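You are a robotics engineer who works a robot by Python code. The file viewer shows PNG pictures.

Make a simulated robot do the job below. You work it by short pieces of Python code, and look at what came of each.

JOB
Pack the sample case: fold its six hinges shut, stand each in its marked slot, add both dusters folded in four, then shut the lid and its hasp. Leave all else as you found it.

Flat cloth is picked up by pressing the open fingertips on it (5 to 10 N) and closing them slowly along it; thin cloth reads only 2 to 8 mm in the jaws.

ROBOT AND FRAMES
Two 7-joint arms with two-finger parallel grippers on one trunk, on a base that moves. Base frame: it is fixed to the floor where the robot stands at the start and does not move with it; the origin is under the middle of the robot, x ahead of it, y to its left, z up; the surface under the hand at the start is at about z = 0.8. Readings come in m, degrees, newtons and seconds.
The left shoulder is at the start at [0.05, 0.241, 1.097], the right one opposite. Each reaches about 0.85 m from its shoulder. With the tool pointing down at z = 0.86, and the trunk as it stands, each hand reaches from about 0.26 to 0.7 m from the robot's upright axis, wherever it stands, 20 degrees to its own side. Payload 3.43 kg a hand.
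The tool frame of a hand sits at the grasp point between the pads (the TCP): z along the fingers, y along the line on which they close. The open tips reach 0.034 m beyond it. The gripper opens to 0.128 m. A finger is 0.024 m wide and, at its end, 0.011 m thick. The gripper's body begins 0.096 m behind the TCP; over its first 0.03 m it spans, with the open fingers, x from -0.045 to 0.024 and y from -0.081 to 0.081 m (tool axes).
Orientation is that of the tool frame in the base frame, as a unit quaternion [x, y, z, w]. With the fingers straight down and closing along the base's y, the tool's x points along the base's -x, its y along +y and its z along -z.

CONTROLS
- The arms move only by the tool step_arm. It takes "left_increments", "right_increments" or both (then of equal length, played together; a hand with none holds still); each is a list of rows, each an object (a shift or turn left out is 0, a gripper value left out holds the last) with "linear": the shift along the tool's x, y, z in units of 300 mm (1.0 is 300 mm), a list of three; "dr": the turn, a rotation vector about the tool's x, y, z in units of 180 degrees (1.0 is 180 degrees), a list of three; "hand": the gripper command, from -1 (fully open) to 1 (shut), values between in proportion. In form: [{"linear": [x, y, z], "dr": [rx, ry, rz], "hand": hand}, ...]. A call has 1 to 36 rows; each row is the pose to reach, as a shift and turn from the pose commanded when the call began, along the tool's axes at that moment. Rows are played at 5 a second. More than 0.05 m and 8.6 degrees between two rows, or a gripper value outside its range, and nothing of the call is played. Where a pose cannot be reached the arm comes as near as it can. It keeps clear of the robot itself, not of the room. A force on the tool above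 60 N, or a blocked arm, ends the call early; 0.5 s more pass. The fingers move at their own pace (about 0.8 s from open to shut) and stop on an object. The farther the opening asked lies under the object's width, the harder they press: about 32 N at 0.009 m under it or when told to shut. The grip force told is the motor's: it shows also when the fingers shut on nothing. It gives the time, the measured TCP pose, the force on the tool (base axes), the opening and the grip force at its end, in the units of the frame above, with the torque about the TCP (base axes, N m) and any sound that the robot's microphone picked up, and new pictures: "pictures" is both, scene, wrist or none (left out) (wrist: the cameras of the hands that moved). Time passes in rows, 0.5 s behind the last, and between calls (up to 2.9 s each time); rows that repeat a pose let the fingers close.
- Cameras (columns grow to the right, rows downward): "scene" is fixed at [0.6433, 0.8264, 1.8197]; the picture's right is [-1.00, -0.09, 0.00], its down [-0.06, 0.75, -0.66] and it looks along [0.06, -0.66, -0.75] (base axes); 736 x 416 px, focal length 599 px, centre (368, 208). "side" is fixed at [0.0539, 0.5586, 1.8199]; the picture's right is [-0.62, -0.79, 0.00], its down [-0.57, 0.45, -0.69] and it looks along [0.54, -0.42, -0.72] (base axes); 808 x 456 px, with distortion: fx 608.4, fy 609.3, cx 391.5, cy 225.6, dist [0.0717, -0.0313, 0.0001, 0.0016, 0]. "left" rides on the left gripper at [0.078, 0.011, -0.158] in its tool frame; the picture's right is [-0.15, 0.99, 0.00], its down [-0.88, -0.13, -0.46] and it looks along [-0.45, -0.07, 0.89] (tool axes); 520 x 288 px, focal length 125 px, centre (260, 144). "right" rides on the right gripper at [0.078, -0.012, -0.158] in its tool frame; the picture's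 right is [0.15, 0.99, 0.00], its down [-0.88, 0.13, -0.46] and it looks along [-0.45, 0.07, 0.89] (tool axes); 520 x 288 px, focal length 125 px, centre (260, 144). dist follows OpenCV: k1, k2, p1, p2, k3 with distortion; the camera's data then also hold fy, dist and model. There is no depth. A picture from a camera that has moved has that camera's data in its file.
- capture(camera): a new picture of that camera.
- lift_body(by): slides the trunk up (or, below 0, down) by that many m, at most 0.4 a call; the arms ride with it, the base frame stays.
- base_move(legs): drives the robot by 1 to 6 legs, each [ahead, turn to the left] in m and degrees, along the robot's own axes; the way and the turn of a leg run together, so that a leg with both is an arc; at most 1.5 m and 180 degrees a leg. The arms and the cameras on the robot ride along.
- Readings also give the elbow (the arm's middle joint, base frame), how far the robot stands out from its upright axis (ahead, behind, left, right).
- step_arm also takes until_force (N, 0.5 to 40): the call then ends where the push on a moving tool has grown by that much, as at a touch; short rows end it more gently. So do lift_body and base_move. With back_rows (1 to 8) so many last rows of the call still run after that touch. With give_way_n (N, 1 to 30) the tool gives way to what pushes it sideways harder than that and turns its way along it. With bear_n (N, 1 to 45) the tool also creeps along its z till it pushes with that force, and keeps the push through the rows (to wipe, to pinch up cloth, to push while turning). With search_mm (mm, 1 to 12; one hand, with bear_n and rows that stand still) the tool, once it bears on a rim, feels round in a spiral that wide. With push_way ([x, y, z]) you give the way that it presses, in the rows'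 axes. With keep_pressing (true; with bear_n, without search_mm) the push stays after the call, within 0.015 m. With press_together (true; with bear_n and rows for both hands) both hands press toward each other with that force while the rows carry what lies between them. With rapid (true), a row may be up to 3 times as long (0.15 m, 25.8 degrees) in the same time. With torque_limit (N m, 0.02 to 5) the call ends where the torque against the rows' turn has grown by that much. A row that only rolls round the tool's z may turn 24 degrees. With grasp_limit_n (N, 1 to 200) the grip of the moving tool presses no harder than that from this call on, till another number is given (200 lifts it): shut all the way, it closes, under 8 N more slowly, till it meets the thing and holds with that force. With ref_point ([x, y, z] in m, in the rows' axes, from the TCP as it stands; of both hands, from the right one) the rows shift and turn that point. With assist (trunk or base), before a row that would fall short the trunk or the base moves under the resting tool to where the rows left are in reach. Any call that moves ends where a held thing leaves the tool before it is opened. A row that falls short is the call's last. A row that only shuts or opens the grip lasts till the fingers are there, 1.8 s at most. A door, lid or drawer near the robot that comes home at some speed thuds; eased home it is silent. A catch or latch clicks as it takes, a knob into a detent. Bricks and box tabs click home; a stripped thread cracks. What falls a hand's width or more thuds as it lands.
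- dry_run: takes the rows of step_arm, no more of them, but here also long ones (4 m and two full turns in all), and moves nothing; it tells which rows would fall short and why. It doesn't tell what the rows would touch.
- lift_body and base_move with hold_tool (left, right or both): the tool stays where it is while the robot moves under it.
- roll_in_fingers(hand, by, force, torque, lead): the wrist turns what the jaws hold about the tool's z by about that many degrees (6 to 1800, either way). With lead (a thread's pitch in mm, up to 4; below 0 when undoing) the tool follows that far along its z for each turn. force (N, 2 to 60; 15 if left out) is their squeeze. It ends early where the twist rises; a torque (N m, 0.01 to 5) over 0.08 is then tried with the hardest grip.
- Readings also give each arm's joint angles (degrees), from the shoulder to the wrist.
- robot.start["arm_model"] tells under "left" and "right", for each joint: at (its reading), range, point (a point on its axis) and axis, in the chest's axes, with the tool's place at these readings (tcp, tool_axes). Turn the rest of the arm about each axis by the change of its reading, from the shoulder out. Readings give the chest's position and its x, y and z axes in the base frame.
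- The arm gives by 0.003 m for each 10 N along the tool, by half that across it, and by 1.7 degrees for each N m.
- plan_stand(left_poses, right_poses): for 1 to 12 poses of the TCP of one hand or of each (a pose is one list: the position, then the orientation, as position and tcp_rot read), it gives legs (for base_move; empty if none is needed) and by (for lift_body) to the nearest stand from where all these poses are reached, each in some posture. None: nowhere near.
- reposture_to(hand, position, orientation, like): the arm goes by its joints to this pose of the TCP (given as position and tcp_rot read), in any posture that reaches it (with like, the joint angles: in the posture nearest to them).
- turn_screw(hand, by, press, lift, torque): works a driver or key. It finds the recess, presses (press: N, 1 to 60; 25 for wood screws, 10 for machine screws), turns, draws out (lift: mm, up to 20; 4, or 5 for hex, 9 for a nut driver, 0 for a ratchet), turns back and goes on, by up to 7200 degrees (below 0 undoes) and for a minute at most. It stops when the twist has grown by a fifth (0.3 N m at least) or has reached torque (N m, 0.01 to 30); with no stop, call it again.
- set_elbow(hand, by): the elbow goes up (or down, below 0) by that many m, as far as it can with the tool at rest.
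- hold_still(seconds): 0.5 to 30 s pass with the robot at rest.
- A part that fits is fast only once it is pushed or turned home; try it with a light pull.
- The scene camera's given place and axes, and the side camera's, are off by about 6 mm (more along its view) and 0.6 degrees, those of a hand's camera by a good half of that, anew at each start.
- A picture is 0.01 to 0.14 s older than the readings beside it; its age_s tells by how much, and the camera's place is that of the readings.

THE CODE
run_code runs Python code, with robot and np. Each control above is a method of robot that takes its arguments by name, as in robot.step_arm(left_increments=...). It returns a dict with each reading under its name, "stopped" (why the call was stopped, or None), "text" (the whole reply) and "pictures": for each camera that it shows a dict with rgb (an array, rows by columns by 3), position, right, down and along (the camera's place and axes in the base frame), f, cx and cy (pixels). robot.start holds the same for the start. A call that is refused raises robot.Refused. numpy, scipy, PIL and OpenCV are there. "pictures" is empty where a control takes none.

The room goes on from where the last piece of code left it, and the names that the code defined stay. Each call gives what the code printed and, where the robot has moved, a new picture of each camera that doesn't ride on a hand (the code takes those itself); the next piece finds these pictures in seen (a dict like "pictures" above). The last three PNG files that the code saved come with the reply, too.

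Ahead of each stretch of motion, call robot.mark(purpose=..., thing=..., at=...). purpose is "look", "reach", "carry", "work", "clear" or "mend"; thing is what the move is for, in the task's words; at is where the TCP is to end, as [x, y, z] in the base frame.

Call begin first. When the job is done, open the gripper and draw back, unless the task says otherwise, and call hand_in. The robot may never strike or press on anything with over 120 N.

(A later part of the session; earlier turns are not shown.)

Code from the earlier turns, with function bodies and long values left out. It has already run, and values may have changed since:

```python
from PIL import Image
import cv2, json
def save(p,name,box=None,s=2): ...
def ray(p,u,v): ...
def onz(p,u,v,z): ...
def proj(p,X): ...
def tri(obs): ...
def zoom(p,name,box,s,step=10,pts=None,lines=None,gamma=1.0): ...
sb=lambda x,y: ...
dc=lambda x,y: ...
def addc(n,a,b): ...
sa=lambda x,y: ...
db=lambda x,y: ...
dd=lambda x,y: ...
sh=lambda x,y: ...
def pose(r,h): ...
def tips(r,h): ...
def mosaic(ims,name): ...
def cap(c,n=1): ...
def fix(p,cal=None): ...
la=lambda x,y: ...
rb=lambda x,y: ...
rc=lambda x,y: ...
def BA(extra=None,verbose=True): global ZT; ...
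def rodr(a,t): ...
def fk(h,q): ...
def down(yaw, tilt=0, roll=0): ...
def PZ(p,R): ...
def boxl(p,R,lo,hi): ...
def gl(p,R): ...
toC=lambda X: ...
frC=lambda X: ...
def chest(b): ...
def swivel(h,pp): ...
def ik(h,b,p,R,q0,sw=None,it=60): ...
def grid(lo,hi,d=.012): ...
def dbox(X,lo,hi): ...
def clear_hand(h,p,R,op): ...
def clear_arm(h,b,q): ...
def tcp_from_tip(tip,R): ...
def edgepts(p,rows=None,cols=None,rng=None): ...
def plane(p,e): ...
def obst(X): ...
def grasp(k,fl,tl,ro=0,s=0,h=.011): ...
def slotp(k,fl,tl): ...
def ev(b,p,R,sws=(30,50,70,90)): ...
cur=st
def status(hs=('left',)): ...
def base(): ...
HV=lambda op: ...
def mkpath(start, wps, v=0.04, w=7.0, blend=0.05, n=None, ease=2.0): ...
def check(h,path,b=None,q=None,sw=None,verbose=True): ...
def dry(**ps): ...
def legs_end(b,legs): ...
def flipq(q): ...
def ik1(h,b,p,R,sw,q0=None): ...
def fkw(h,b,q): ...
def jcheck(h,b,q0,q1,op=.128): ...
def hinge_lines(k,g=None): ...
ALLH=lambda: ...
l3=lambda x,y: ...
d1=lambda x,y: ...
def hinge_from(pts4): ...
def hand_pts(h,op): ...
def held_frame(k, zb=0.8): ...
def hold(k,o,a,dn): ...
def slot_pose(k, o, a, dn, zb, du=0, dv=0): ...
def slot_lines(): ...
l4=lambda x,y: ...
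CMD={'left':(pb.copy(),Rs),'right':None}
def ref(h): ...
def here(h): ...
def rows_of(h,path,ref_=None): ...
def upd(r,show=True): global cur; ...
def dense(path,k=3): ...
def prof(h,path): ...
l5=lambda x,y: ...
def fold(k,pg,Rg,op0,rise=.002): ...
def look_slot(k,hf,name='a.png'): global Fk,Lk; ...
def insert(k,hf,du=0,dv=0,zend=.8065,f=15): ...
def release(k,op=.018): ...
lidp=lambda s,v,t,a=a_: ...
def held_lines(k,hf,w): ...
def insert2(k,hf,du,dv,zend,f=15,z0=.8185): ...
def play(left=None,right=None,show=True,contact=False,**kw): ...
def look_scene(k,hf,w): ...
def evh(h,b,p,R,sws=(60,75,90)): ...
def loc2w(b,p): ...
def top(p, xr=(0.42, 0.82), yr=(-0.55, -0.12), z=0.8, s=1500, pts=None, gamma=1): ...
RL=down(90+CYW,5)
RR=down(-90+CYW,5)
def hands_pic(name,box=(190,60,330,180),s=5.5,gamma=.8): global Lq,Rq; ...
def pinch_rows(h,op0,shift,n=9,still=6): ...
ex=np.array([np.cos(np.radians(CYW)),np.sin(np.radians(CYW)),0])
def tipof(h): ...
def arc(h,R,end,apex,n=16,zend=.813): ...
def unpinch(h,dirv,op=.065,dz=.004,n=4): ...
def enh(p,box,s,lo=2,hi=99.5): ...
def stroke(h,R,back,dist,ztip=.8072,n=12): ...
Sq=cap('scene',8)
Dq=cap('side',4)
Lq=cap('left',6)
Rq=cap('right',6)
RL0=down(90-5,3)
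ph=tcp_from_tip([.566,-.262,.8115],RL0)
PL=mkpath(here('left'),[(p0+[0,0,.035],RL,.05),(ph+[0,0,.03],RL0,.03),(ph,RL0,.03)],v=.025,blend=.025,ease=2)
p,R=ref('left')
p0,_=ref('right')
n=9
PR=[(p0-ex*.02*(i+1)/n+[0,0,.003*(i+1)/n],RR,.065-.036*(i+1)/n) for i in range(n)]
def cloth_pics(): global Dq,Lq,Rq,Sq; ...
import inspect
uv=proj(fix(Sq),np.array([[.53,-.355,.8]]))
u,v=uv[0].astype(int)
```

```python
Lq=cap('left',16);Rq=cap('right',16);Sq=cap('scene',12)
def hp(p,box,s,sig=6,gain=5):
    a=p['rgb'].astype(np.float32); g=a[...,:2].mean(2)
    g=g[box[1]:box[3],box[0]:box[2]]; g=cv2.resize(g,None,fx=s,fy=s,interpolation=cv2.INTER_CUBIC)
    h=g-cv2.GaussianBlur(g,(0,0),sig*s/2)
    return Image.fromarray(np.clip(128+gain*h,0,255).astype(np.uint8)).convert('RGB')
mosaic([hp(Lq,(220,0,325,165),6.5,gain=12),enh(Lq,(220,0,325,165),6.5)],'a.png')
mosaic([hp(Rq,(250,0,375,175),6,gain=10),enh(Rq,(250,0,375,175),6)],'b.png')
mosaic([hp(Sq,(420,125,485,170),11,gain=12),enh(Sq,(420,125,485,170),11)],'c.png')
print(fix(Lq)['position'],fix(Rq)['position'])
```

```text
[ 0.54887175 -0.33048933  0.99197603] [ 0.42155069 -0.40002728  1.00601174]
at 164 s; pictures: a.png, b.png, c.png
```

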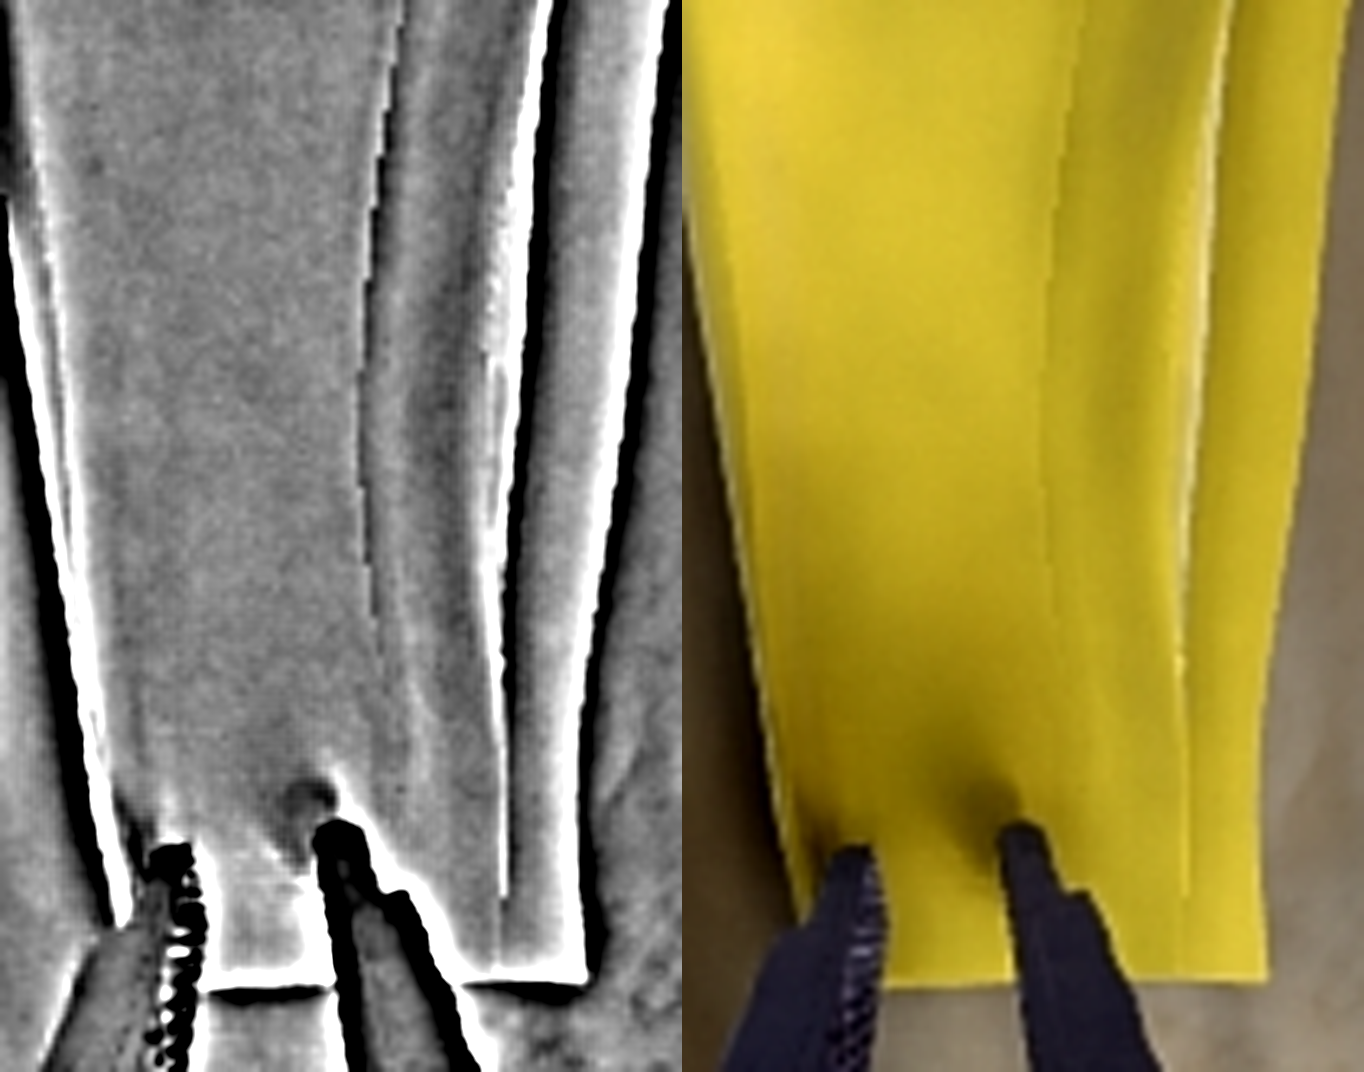

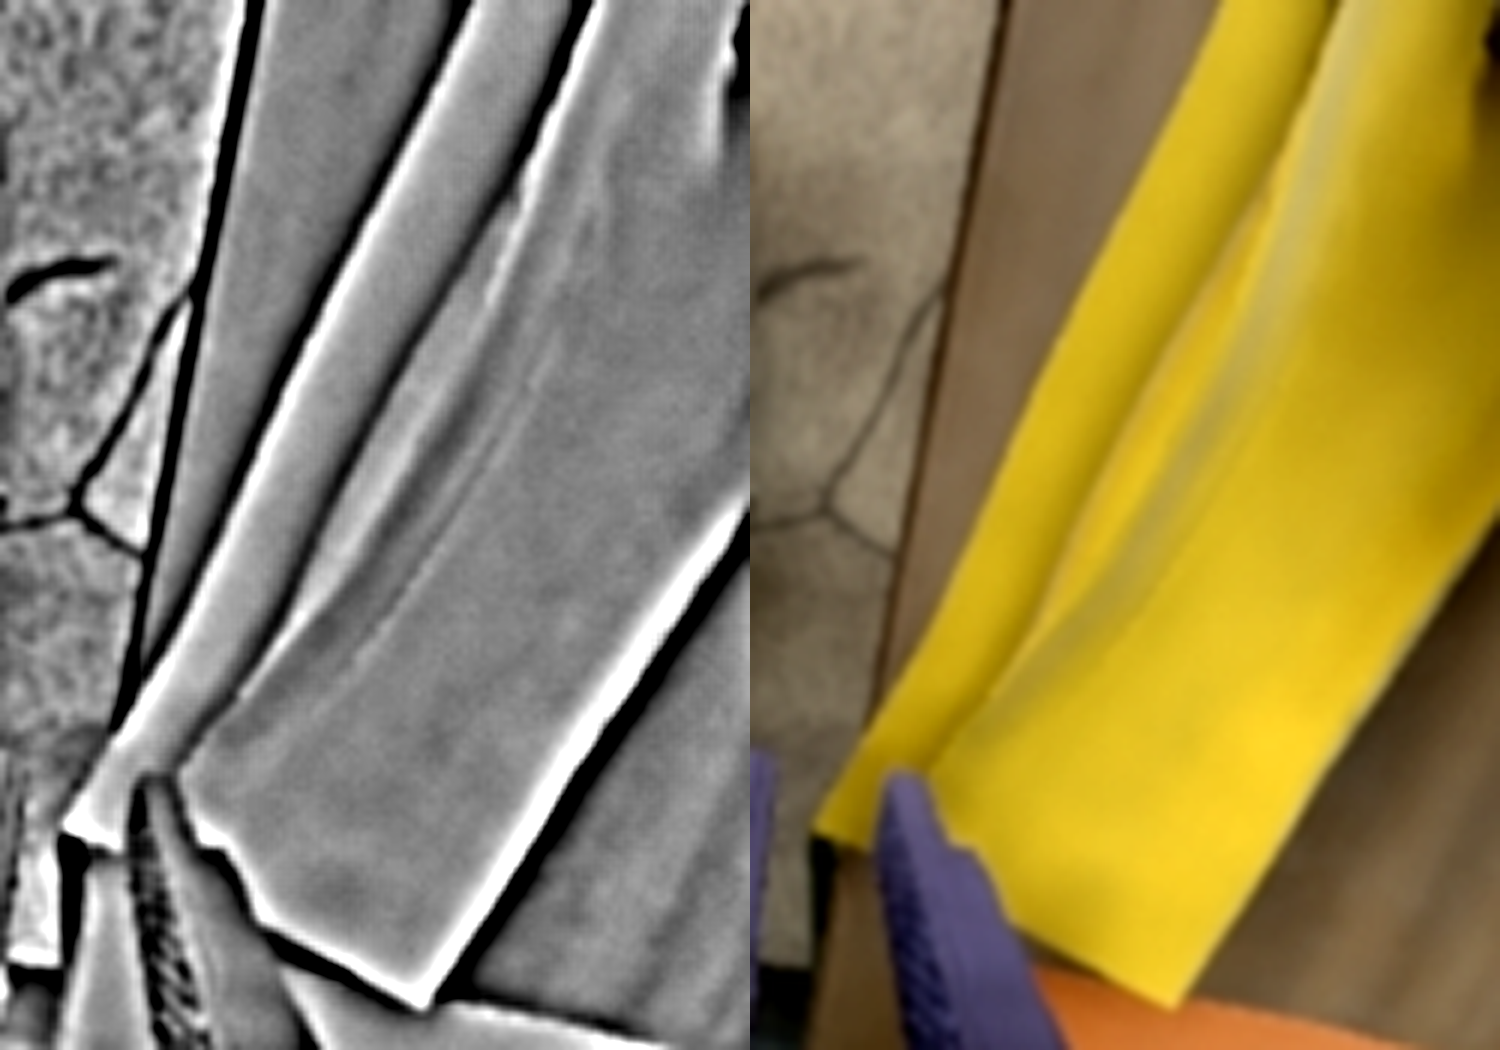

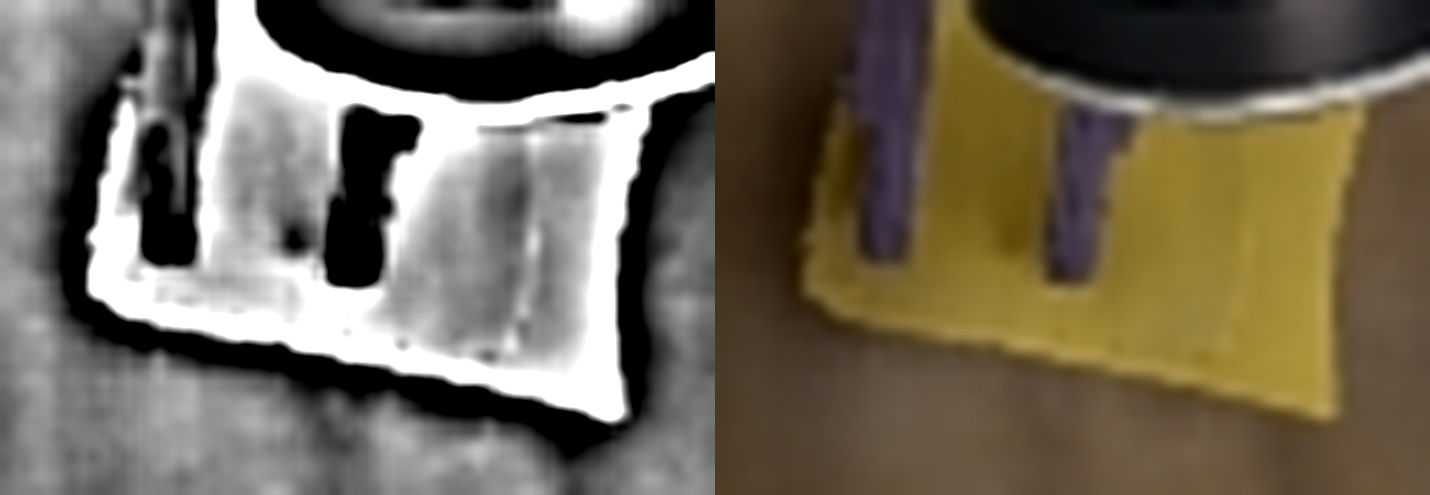

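```python
RS=down(-96,32)
print(RS.apply([0,0,1]).round(2),RS.apply([1,0,0]).round(2))
dS=np.array([-.985,.17,0])
t0=tipof('right'); a=np.array([.562,-.383,.8118]); c=a+dS*.105
p1=mkpath(here('right'),[(tcp_from_tip(t0+[0.005,0,.03],down(-88,10)),down(-88,10),None),(tcp_from_tip(a+[.004,0,.028],RS),RS,None),(tcp_from_tip(a,RS),RS,None)],v=.025,blend=.02,ease=1.5)
p2=mkpath(p1[-1],[(tcp_from_tip(c,RS),RS,None)],n=11,ease=1.5)
q=check('right',p1+p2); dry(right=p1+p2)
# distance between the hands' cameras
def boxpts(p,R,lo,hi,n=5):
    g=np.stack(np.meshgrid(*[np.linspace(l,h,n) for l,h in zip(lo,hi)]),-1).reshape(-1,3); return p+R.apply(g)
def handpts(p,R): return np.vstack([boxpts(p,R,(.02,-.03,-.19),(.097,.03,-.135)),boxpts(p,R,(-.045,-.075,-.15),(.024,.075,-.096),7),boxpts(p,R,(-.012,-.03,-.096),(.012,.03,.034))])
from scipy.spatial.distance import cdist
LP=handpts(*pose(cur,'left'))
print([round(cdist(LP,handpts(p,R)).min(),3) for p,R,_ in p1+p2])
```

```text
[ 0.06  0.53 -0.85] [0.09 0.84 0.53]
right n 20 hand 0.214 card @7 | arm 0.307 card @8 | joint 8 j4 @0 | err 0.0002 q [  62.   72. -102.  130. -106.   38.  -33.] sw 79
dry: every row is in reach
[np.float64(0.065), np.float64(0.063), np.float64(0.051), np.float64(0.045), np.float64(0.044), np.float64(0.043), np.float64(0.042), np.float64(0.041), np.float64(0.041), np.float64(0.04), np.float64(0.04), np.float64(0.039), np.float64(0.038), np.float64(0.037), np.float64(0.037), np.float64(0.036), np.float64(0.037), np.float64(0.042), np.float64(0.048), np.float64(0.051)]
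at 164 s; pictures: scene, side
```

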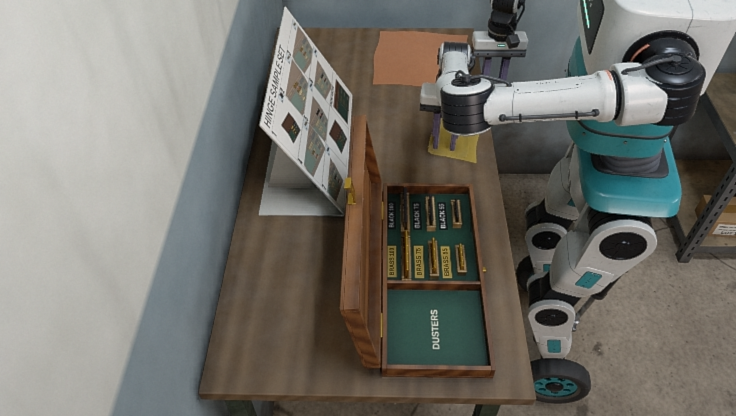

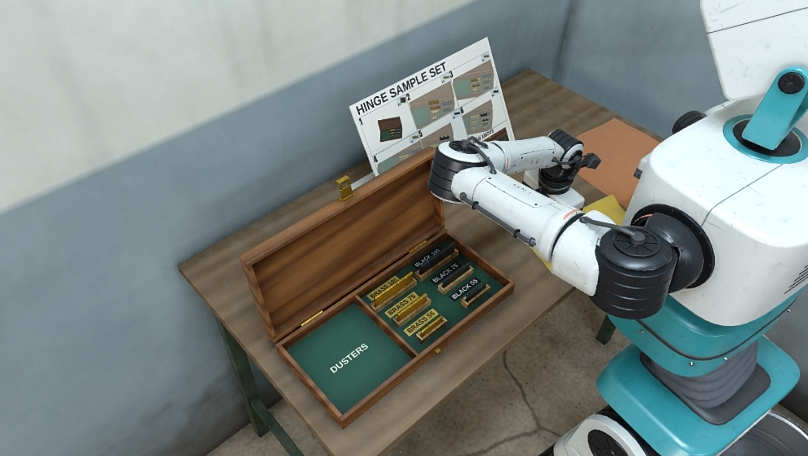

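```python
a=np.array([.563,-.373,.8118]); c=a+dS*.105
p1=mkpath(here('right'),[(tcp_from_tip(t0+[0.005,0,.03],down(-88,12)),down(-88,12),None),(tcp_from_tip(a+[.004,0,.028],RS),RS,None),(tcp_from_tip(a,RS),RS,None)],v=.025,blend=.02,ease=1.5)
p2=mkpath(p1[-1],[(tcp_from_tip(c,RS),RS,None)],n=11,ease=1.5)
print(min(cdist(LP,handpts(p,R)).min() for p,R,_ in p1+p2))
robot.mark(purpose='mend',thing='yellow duster: curled hem',at=list(p2[-1][0]))
r=play(right=p1+p2)
status(('left','right'))
cloth_pics()
```

```text
0.025685510545505608
left [0.5663, -0.2609, 0.8363] F [-0.8, -0.8, 6.3] T [0.29, -0.08, -0.03] op 0.0293 grip 0.0 q [81.8, 6.9, -108.6, 92.7, -99.4, 68.2, -2.8] sw 82
right [0.4574, -0.3728, 0.8407] F [2.0, -0.4, -1.4] T [0.18, 0.38, 0.23] op 0.0285 grip 0.0 q [63.3, 70.3, -103.9, 130.8, -108.6, 38.3, -28.9] sw 79
t 168.9 base [0.1857, -0.206, -3.4] chest [0.1873, -0.2038, 1.2228]
at 169 s; pictures: scene, side, b.png, c.png
```

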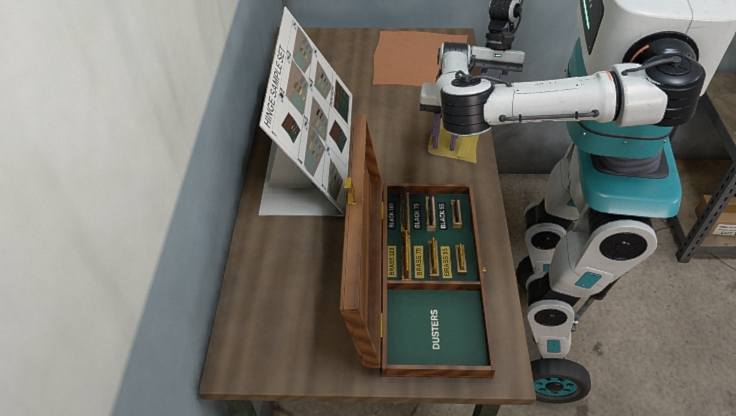

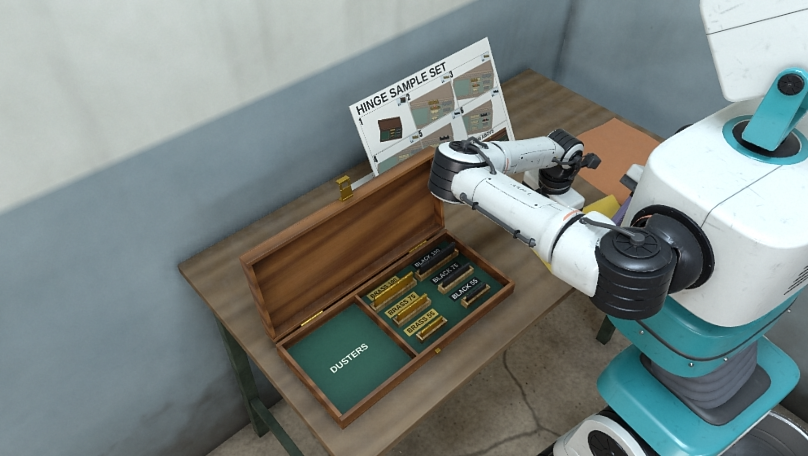

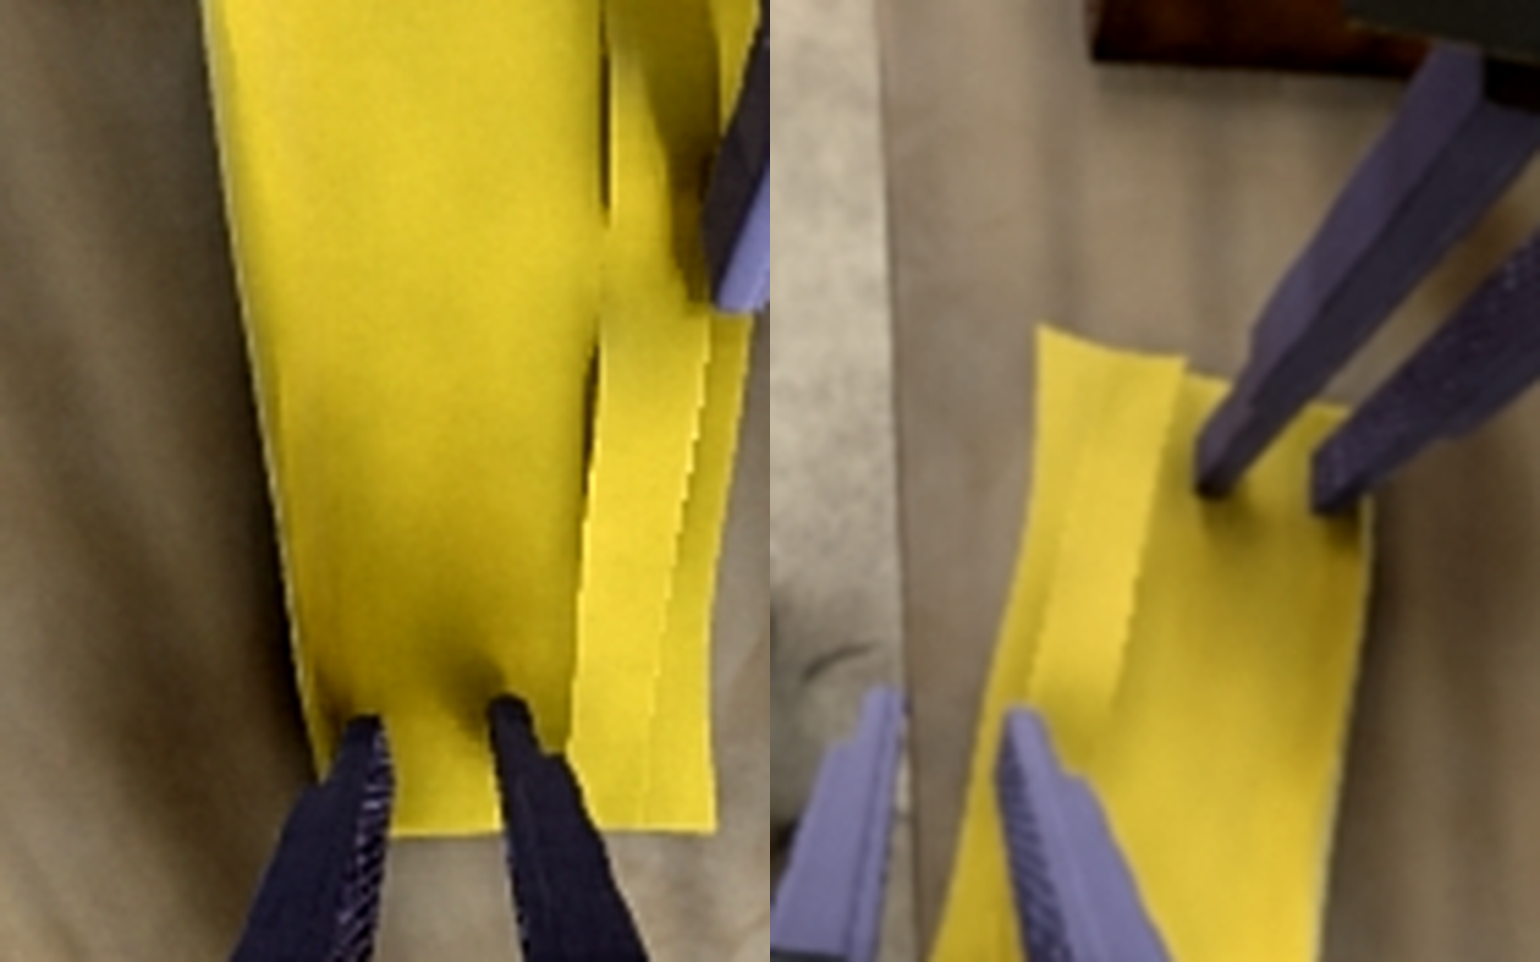

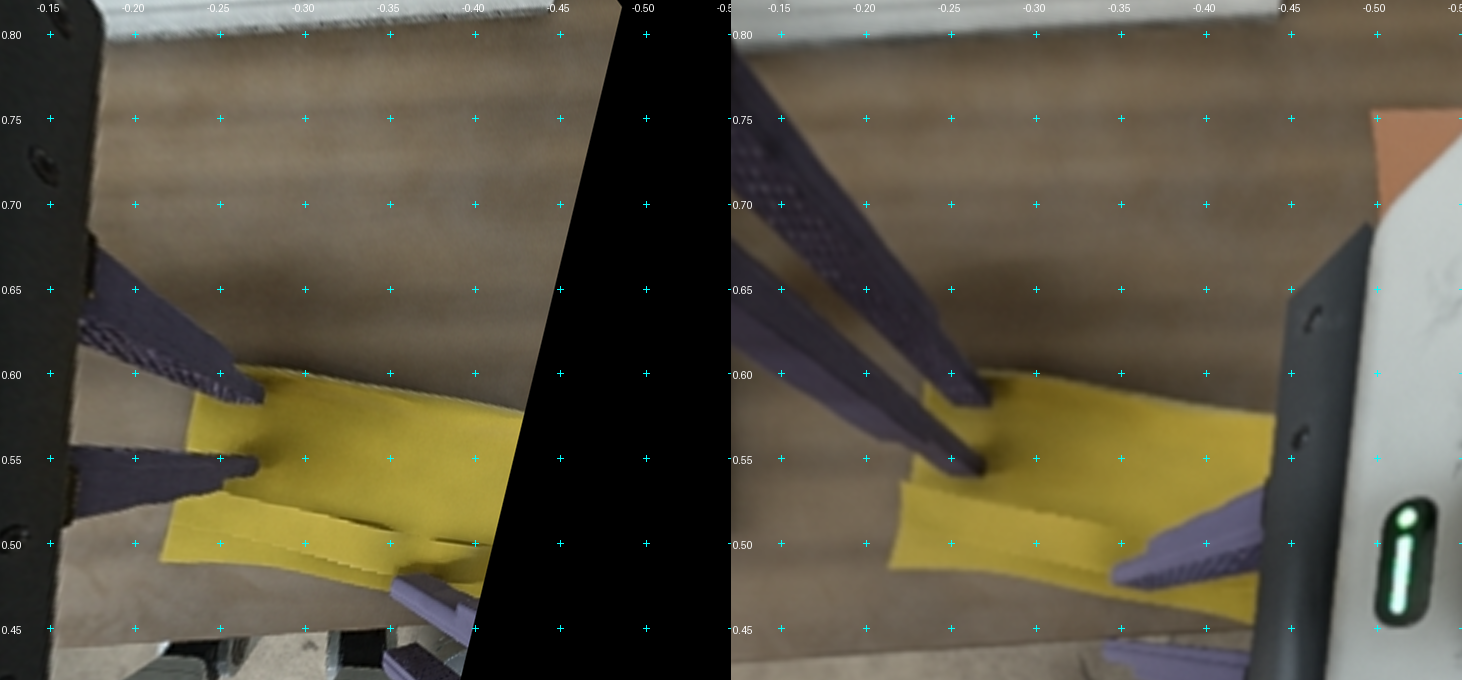

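```python
Lq=cap('left',12);Rq=cap('right',12);Sq=cap('scene',12);Dq=cap('side',8)
mosaic([zoom(fix(Lq),None,(240,0,345,165),6.5),zoom(fix(Rq),None,(250,40,355,205),6.5)],'a.png')
mosaic([hp(Sq,(420,125,485,170),11,gain=8),enh(Sq,(420,125,485,170),11)],'c.png')
mosaic([zoom(fix(Lq),None,(0,0,520,288),1.5,step=0),zoom(fix(Rq),None,(0,0,520,288),1.5,step=0)],'b.png')
print(fix(Lq)['position'],fix(Rq)['position'])
```

```text
[ 0.54877365 -0.33068537  0.99197494] [ 0.43660068 -0.39016883  1.01335509]
at 169 s; pictures: a.png, c.png, b.png
```

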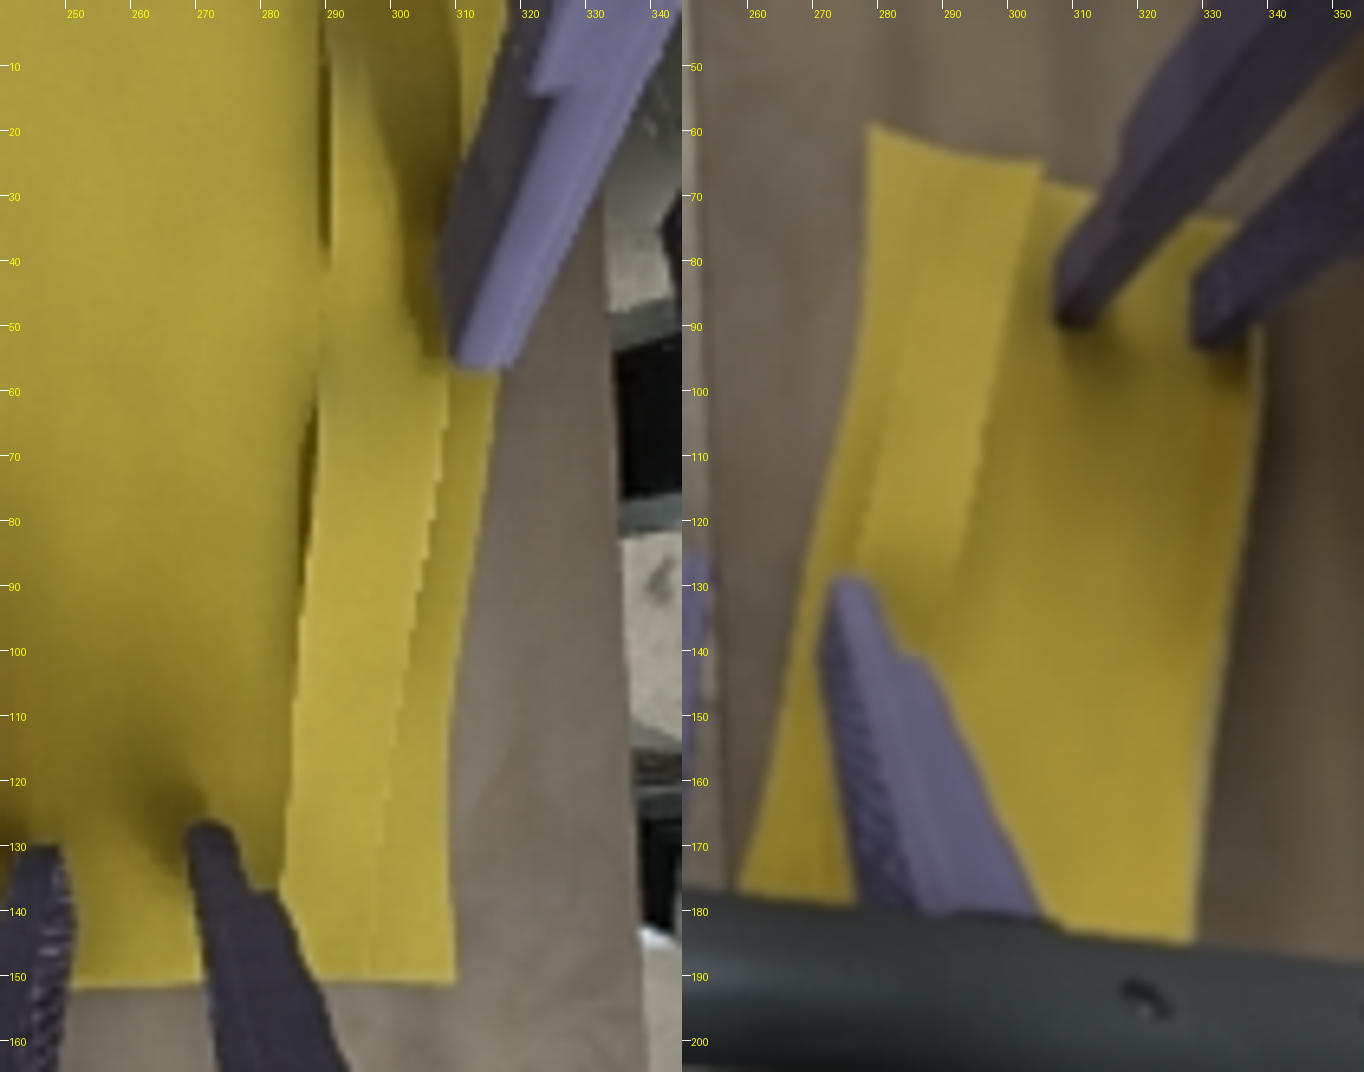

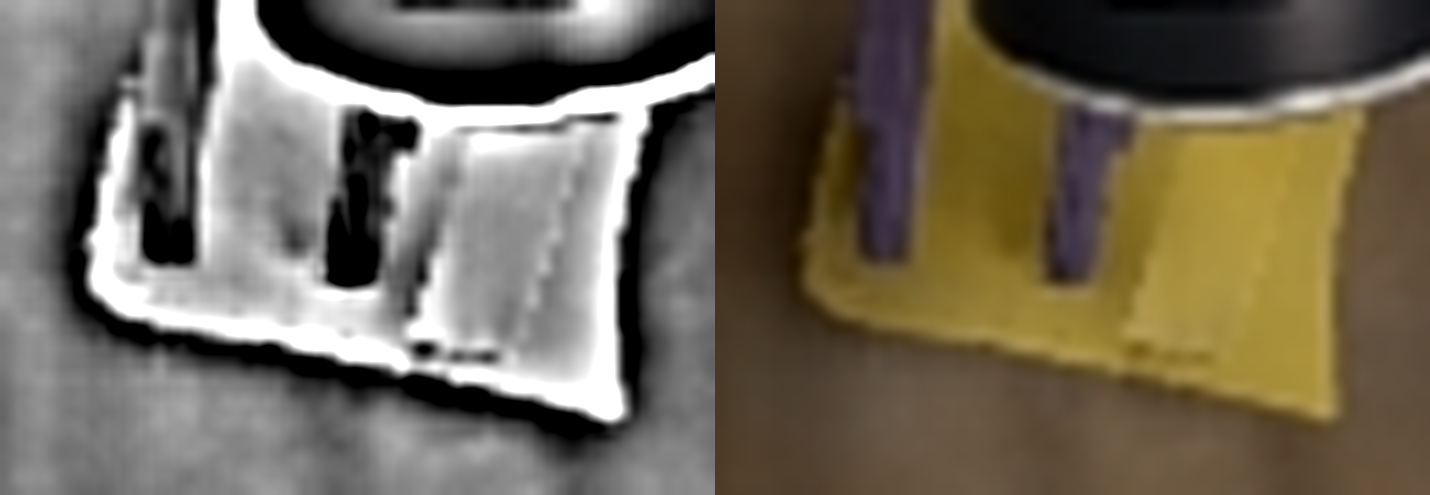

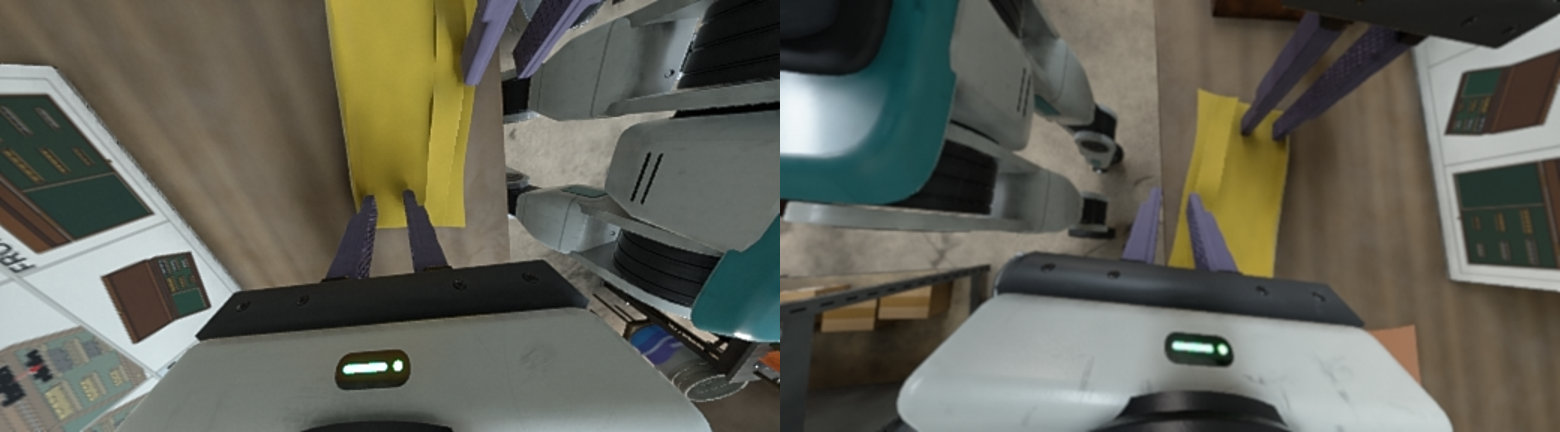

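```python
t0=tipof('right'); a=np.array([.546,-.378,.826])
p1=mkpath(here('right'),[(tcp_from_tip(t0+[-.006,0,.042],RS),RS,None),(tcp_from_tip(a+[0,0,.028],RS),RS,None),(tcp_from_tip(a,RS),RS,None)],v=.022,blend=.018,ease=1.5)
print(len(p1),min(cdist(LP,handpts(p,R)).min() for p,R,_ in p1)); check('right',p1)
robot.mark(purpose='mend',thing='yellow duster: curled hem',at=list(p1[-1][0]))
r=play(right=p1)
Lq=cap('left',8);Rq=cap('right',8);Sq=cap('scene',8)
mosaic([zoom(fix(Lq),None,(240,0,345,165),6.5),zoom(fix(Rq),None,(190,40,295,205),6.5)],'a.png')
mosaic([top(Lq,s=1700),top(Rq,s=1700)],'c.png')
```

```text
10 0.03542398938617352
right n 10 hand 0.232 card @9 | arm 0.325 card @9 | joint 9 j4 @2 | err 0.0001 q [ 69.  65. -99. 116. -87.  44. -46.] sw 82
at 171 s; pictures: scene, side, a.png, c.png
```

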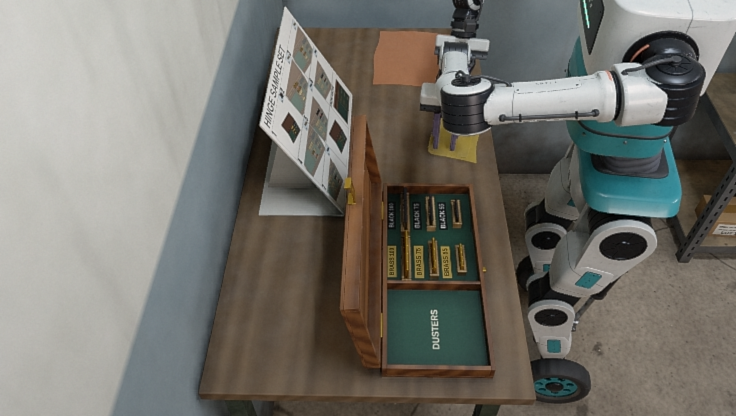

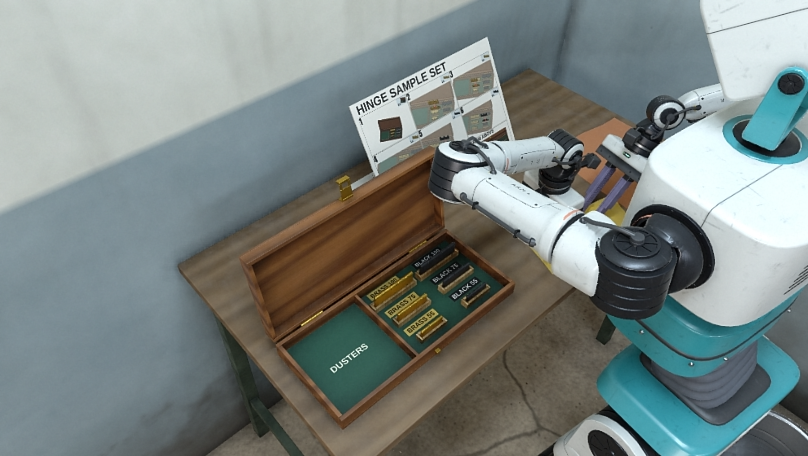

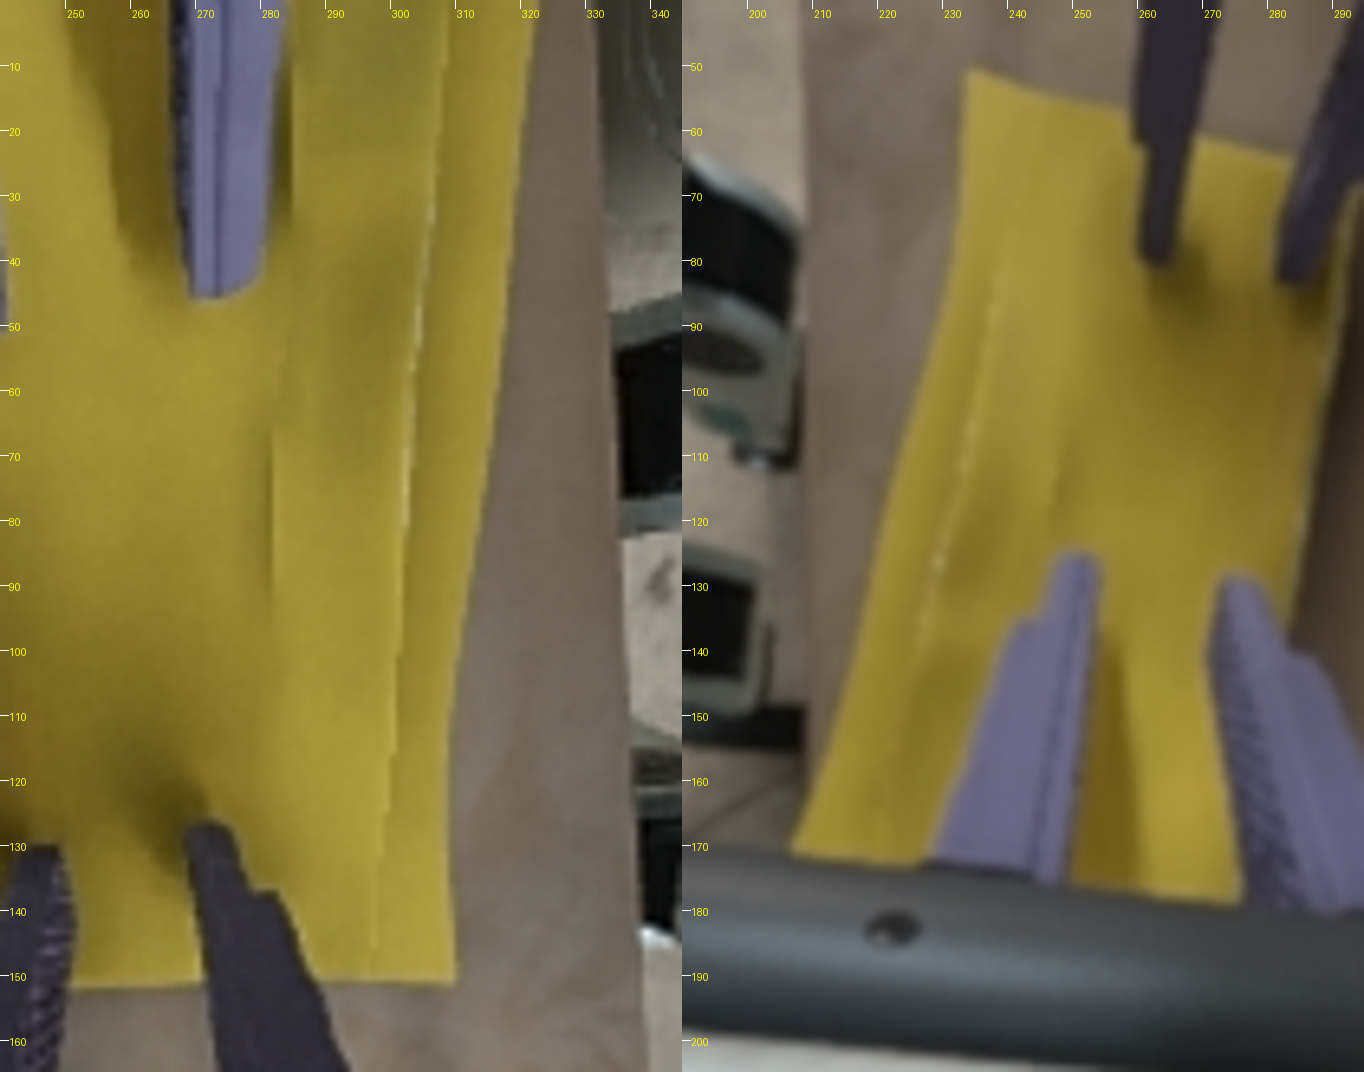

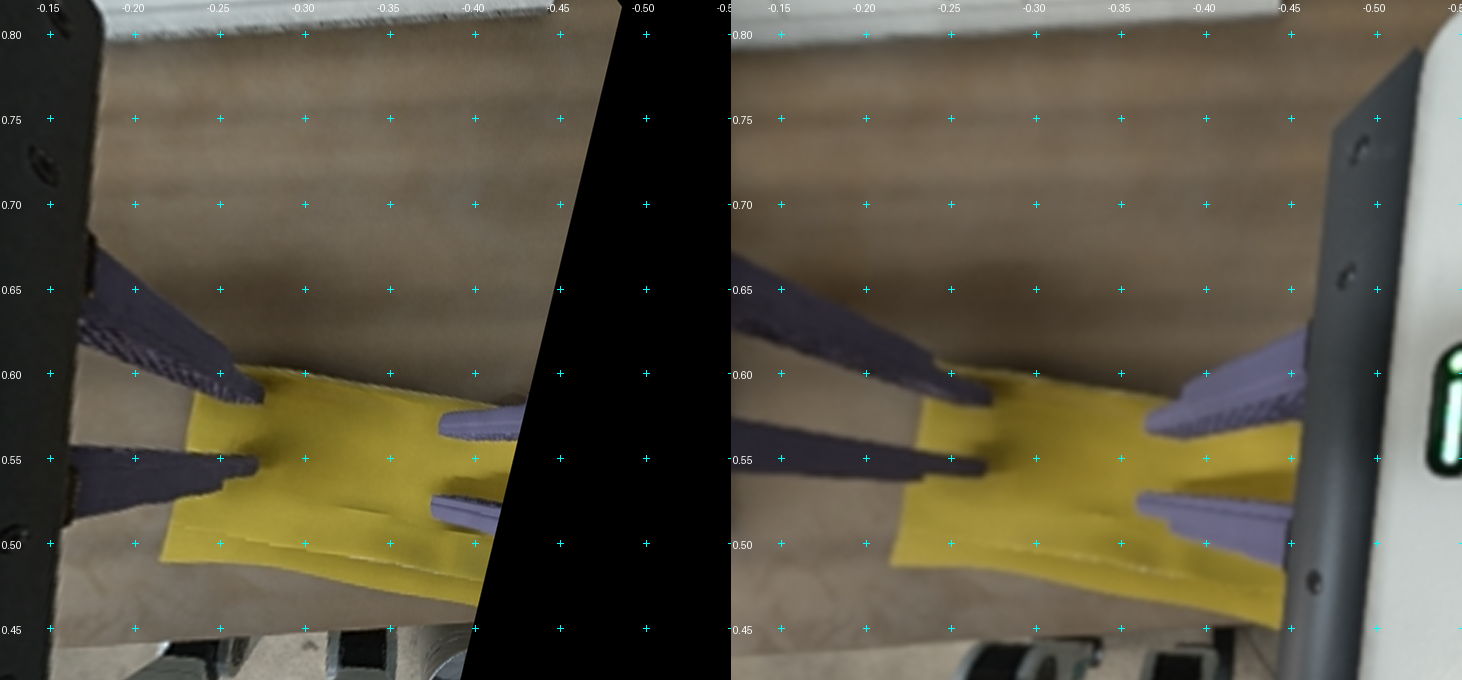

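```python
print(cur['right_force'] if 'right_force' in cur else [k for k in cur if 'right' in k])
status(('left','right'))
b=np.array([.5445,-.378,.8094])
p1=mkpath(here('right'),[(tcp_from_tip(b,RS),RS,None)],n=4,ease=1.5)
robot.mark(purpose='mend',thing='yellow duster: curled hem',at=list(p1[-1][0]))
r=play(right=p1,contact=True)
print(tipof('right'),pose(cur,'right')[0]-CMD['right'][0])
Lq=cap('left',8);Rq=cap('right',8)
mosaic([zoom(fix(Lq),None,(250,0,330,100),9),zoom(fix(Rq),None,(200,80,280,180),9)],'a.png')
```

```text
['right_position', 'right_tcp_rot', 'right_ft_force', 'right_torque', 'right_opening', 'right_grasp_force', 'right_joint angles', 'right_elbow', "right joints allow a turn about the tool's z of"]
left [0.5663, -0.2609, 0.8363] F [-0.8, -0.7, 6.2] T [0.31, -0.09, -0.03] op 0.0293 grip 0.0 q [81.8, 6.9, -108.6, 92.6, -99.4, 68.1, -2.8] sw 82
right [0.5438, -0.3957, 0.8549] F [0.5, -0.4, -0.6] T [0.07, 0.1, 0.28] op 0.0285 grip 0.0 q [68.9, 65.0, -98.8, 115.8, -87.4, 43.9, -45.8] sw 82
t 171.3 base [0.1857, -0.206, -3.4] chest [0.1873, -0.2038, 1.2235]
[ 0.54447884 -0.37821058  0.80901693] [-0.00011668 -0.00028145 -0.00043364]
at 172 s; pictures: scene, side, a.png
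```

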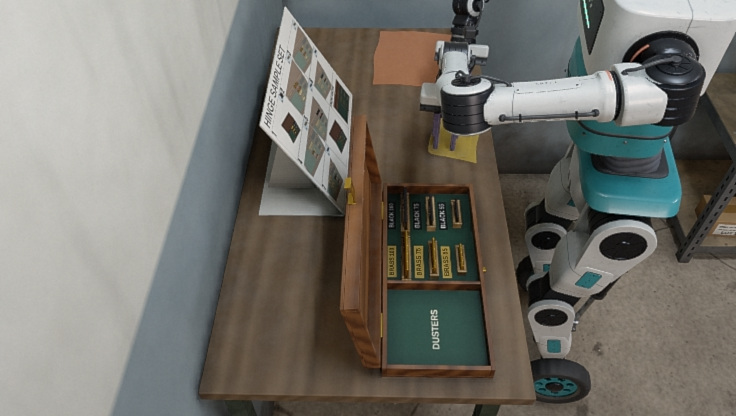

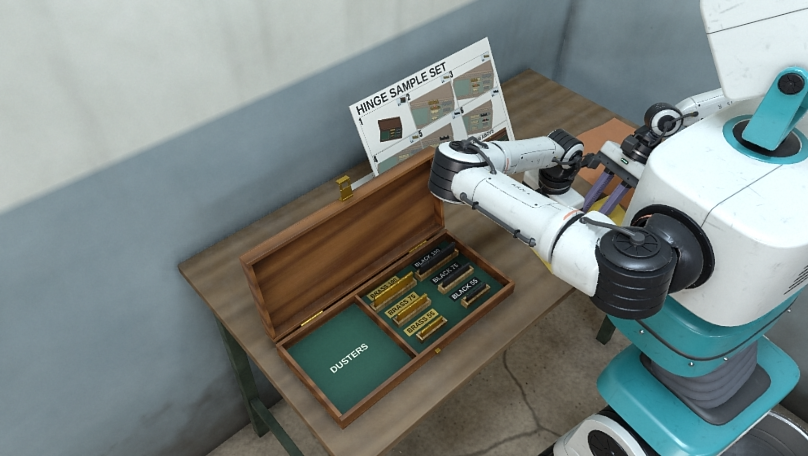

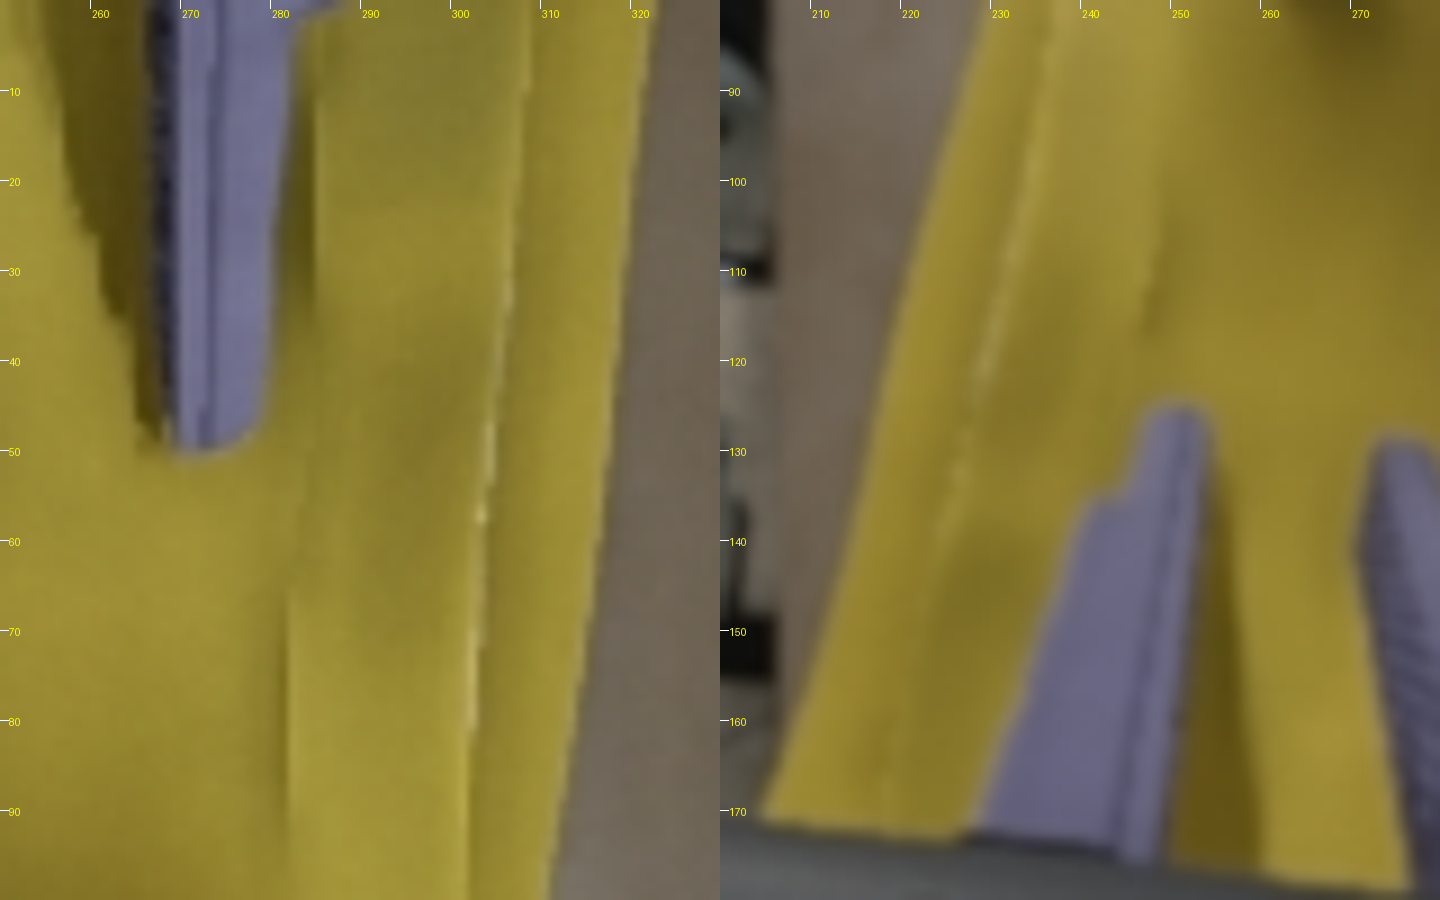

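```python
status(('left','right'))
F=fix(Lq)
for uv in [(285,5),(285,20),(285,33),(282,70),(282,85),(308,10),(306,30),(304,55),(302,80),(279,48),(269,50)]:
    print(uv,onz(F,np.array(uv,float),.806).round(4) if True else 0)
p,R=pose(cur,'right')
for sx in(-1,1):
    for sy in (-.0255,.0255): print(sx,sy,(p+R.apply([sx*.012,sy,.034])).round(4),proj(F,np.array([p+R.apply([sx*.012,sy,.034])])).round(1))
```

```text
left [0.5663, -0.2609, 0.8363] F [-0.9, -0.8, 6.3] T [0.31, -0.11, -0.03] op 0.0293 grip 0.0 q [81.8, 6.9, -108.6, 92.6, -99.4, 68.1, -2.8] sw 82
right [0.5425, -0.3962, 0.8378] F [-0.4, -0.2, 0.0] T [0.03, 0.08, 0.15] op 0.0285 grip 0.1 q [66.9, 64.1, -99.4, 114.1, -88.4, 41.9, -46.8] sw 81
t 172.5 base [0.1857, -0.206, -3.4] chest [0.1874, -0.2038, 1.2235]
Traceback (most recent call last):
  File "code83", line 4, in <module>
    print(uv,onz(F,np.array(uv,float),.806).round(4) if True else 0)
             ~~~^^^^^^^^^^^^^^^^^^^^^^^^^^^
TypeError: onz() missing 1 required positional argument: 'z'
at 172 s; pictures: none, as the robot has not moved
```

```python
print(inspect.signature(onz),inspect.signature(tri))
for uv in [(285,5),(285,20),(285,33),(282,70),(282,85),(308,10),(306,30),(304,55),(302,80),(279,48),(269,50)]:
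    print(uv,onz(F,uv[0],uv[1],.806).round(4))
p,R=pose(cur,'right')
for sx in(-1,1):
    for sy in (-.0255,.0255): print(sx,sy,(p+R.apply([sx*.012,sy,.034])).round(4),proj(F,np.array([p+R.apply([sx*.012,sy,.034])])).round(1))
```

```text
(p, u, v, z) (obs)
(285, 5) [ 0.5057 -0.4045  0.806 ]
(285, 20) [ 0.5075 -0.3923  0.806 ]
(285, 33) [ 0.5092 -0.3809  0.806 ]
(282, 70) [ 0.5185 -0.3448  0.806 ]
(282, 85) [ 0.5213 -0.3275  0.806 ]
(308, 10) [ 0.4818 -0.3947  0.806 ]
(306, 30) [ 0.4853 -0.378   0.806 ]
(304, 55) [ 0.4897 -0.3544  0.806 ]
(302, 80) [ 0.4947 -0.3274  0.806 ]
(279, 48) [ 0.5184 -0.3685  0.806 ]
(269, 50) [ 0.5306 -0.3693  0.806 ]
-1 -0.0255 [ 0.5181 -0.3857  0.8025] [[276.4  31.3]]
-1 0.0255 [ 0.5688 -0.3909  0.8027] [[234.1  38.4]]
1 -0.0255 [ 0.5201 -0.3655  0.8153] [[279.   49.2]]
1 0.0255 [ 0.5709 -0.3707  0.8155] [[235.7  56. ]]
at 172 s; pictures: none, as the robot has not moved
```

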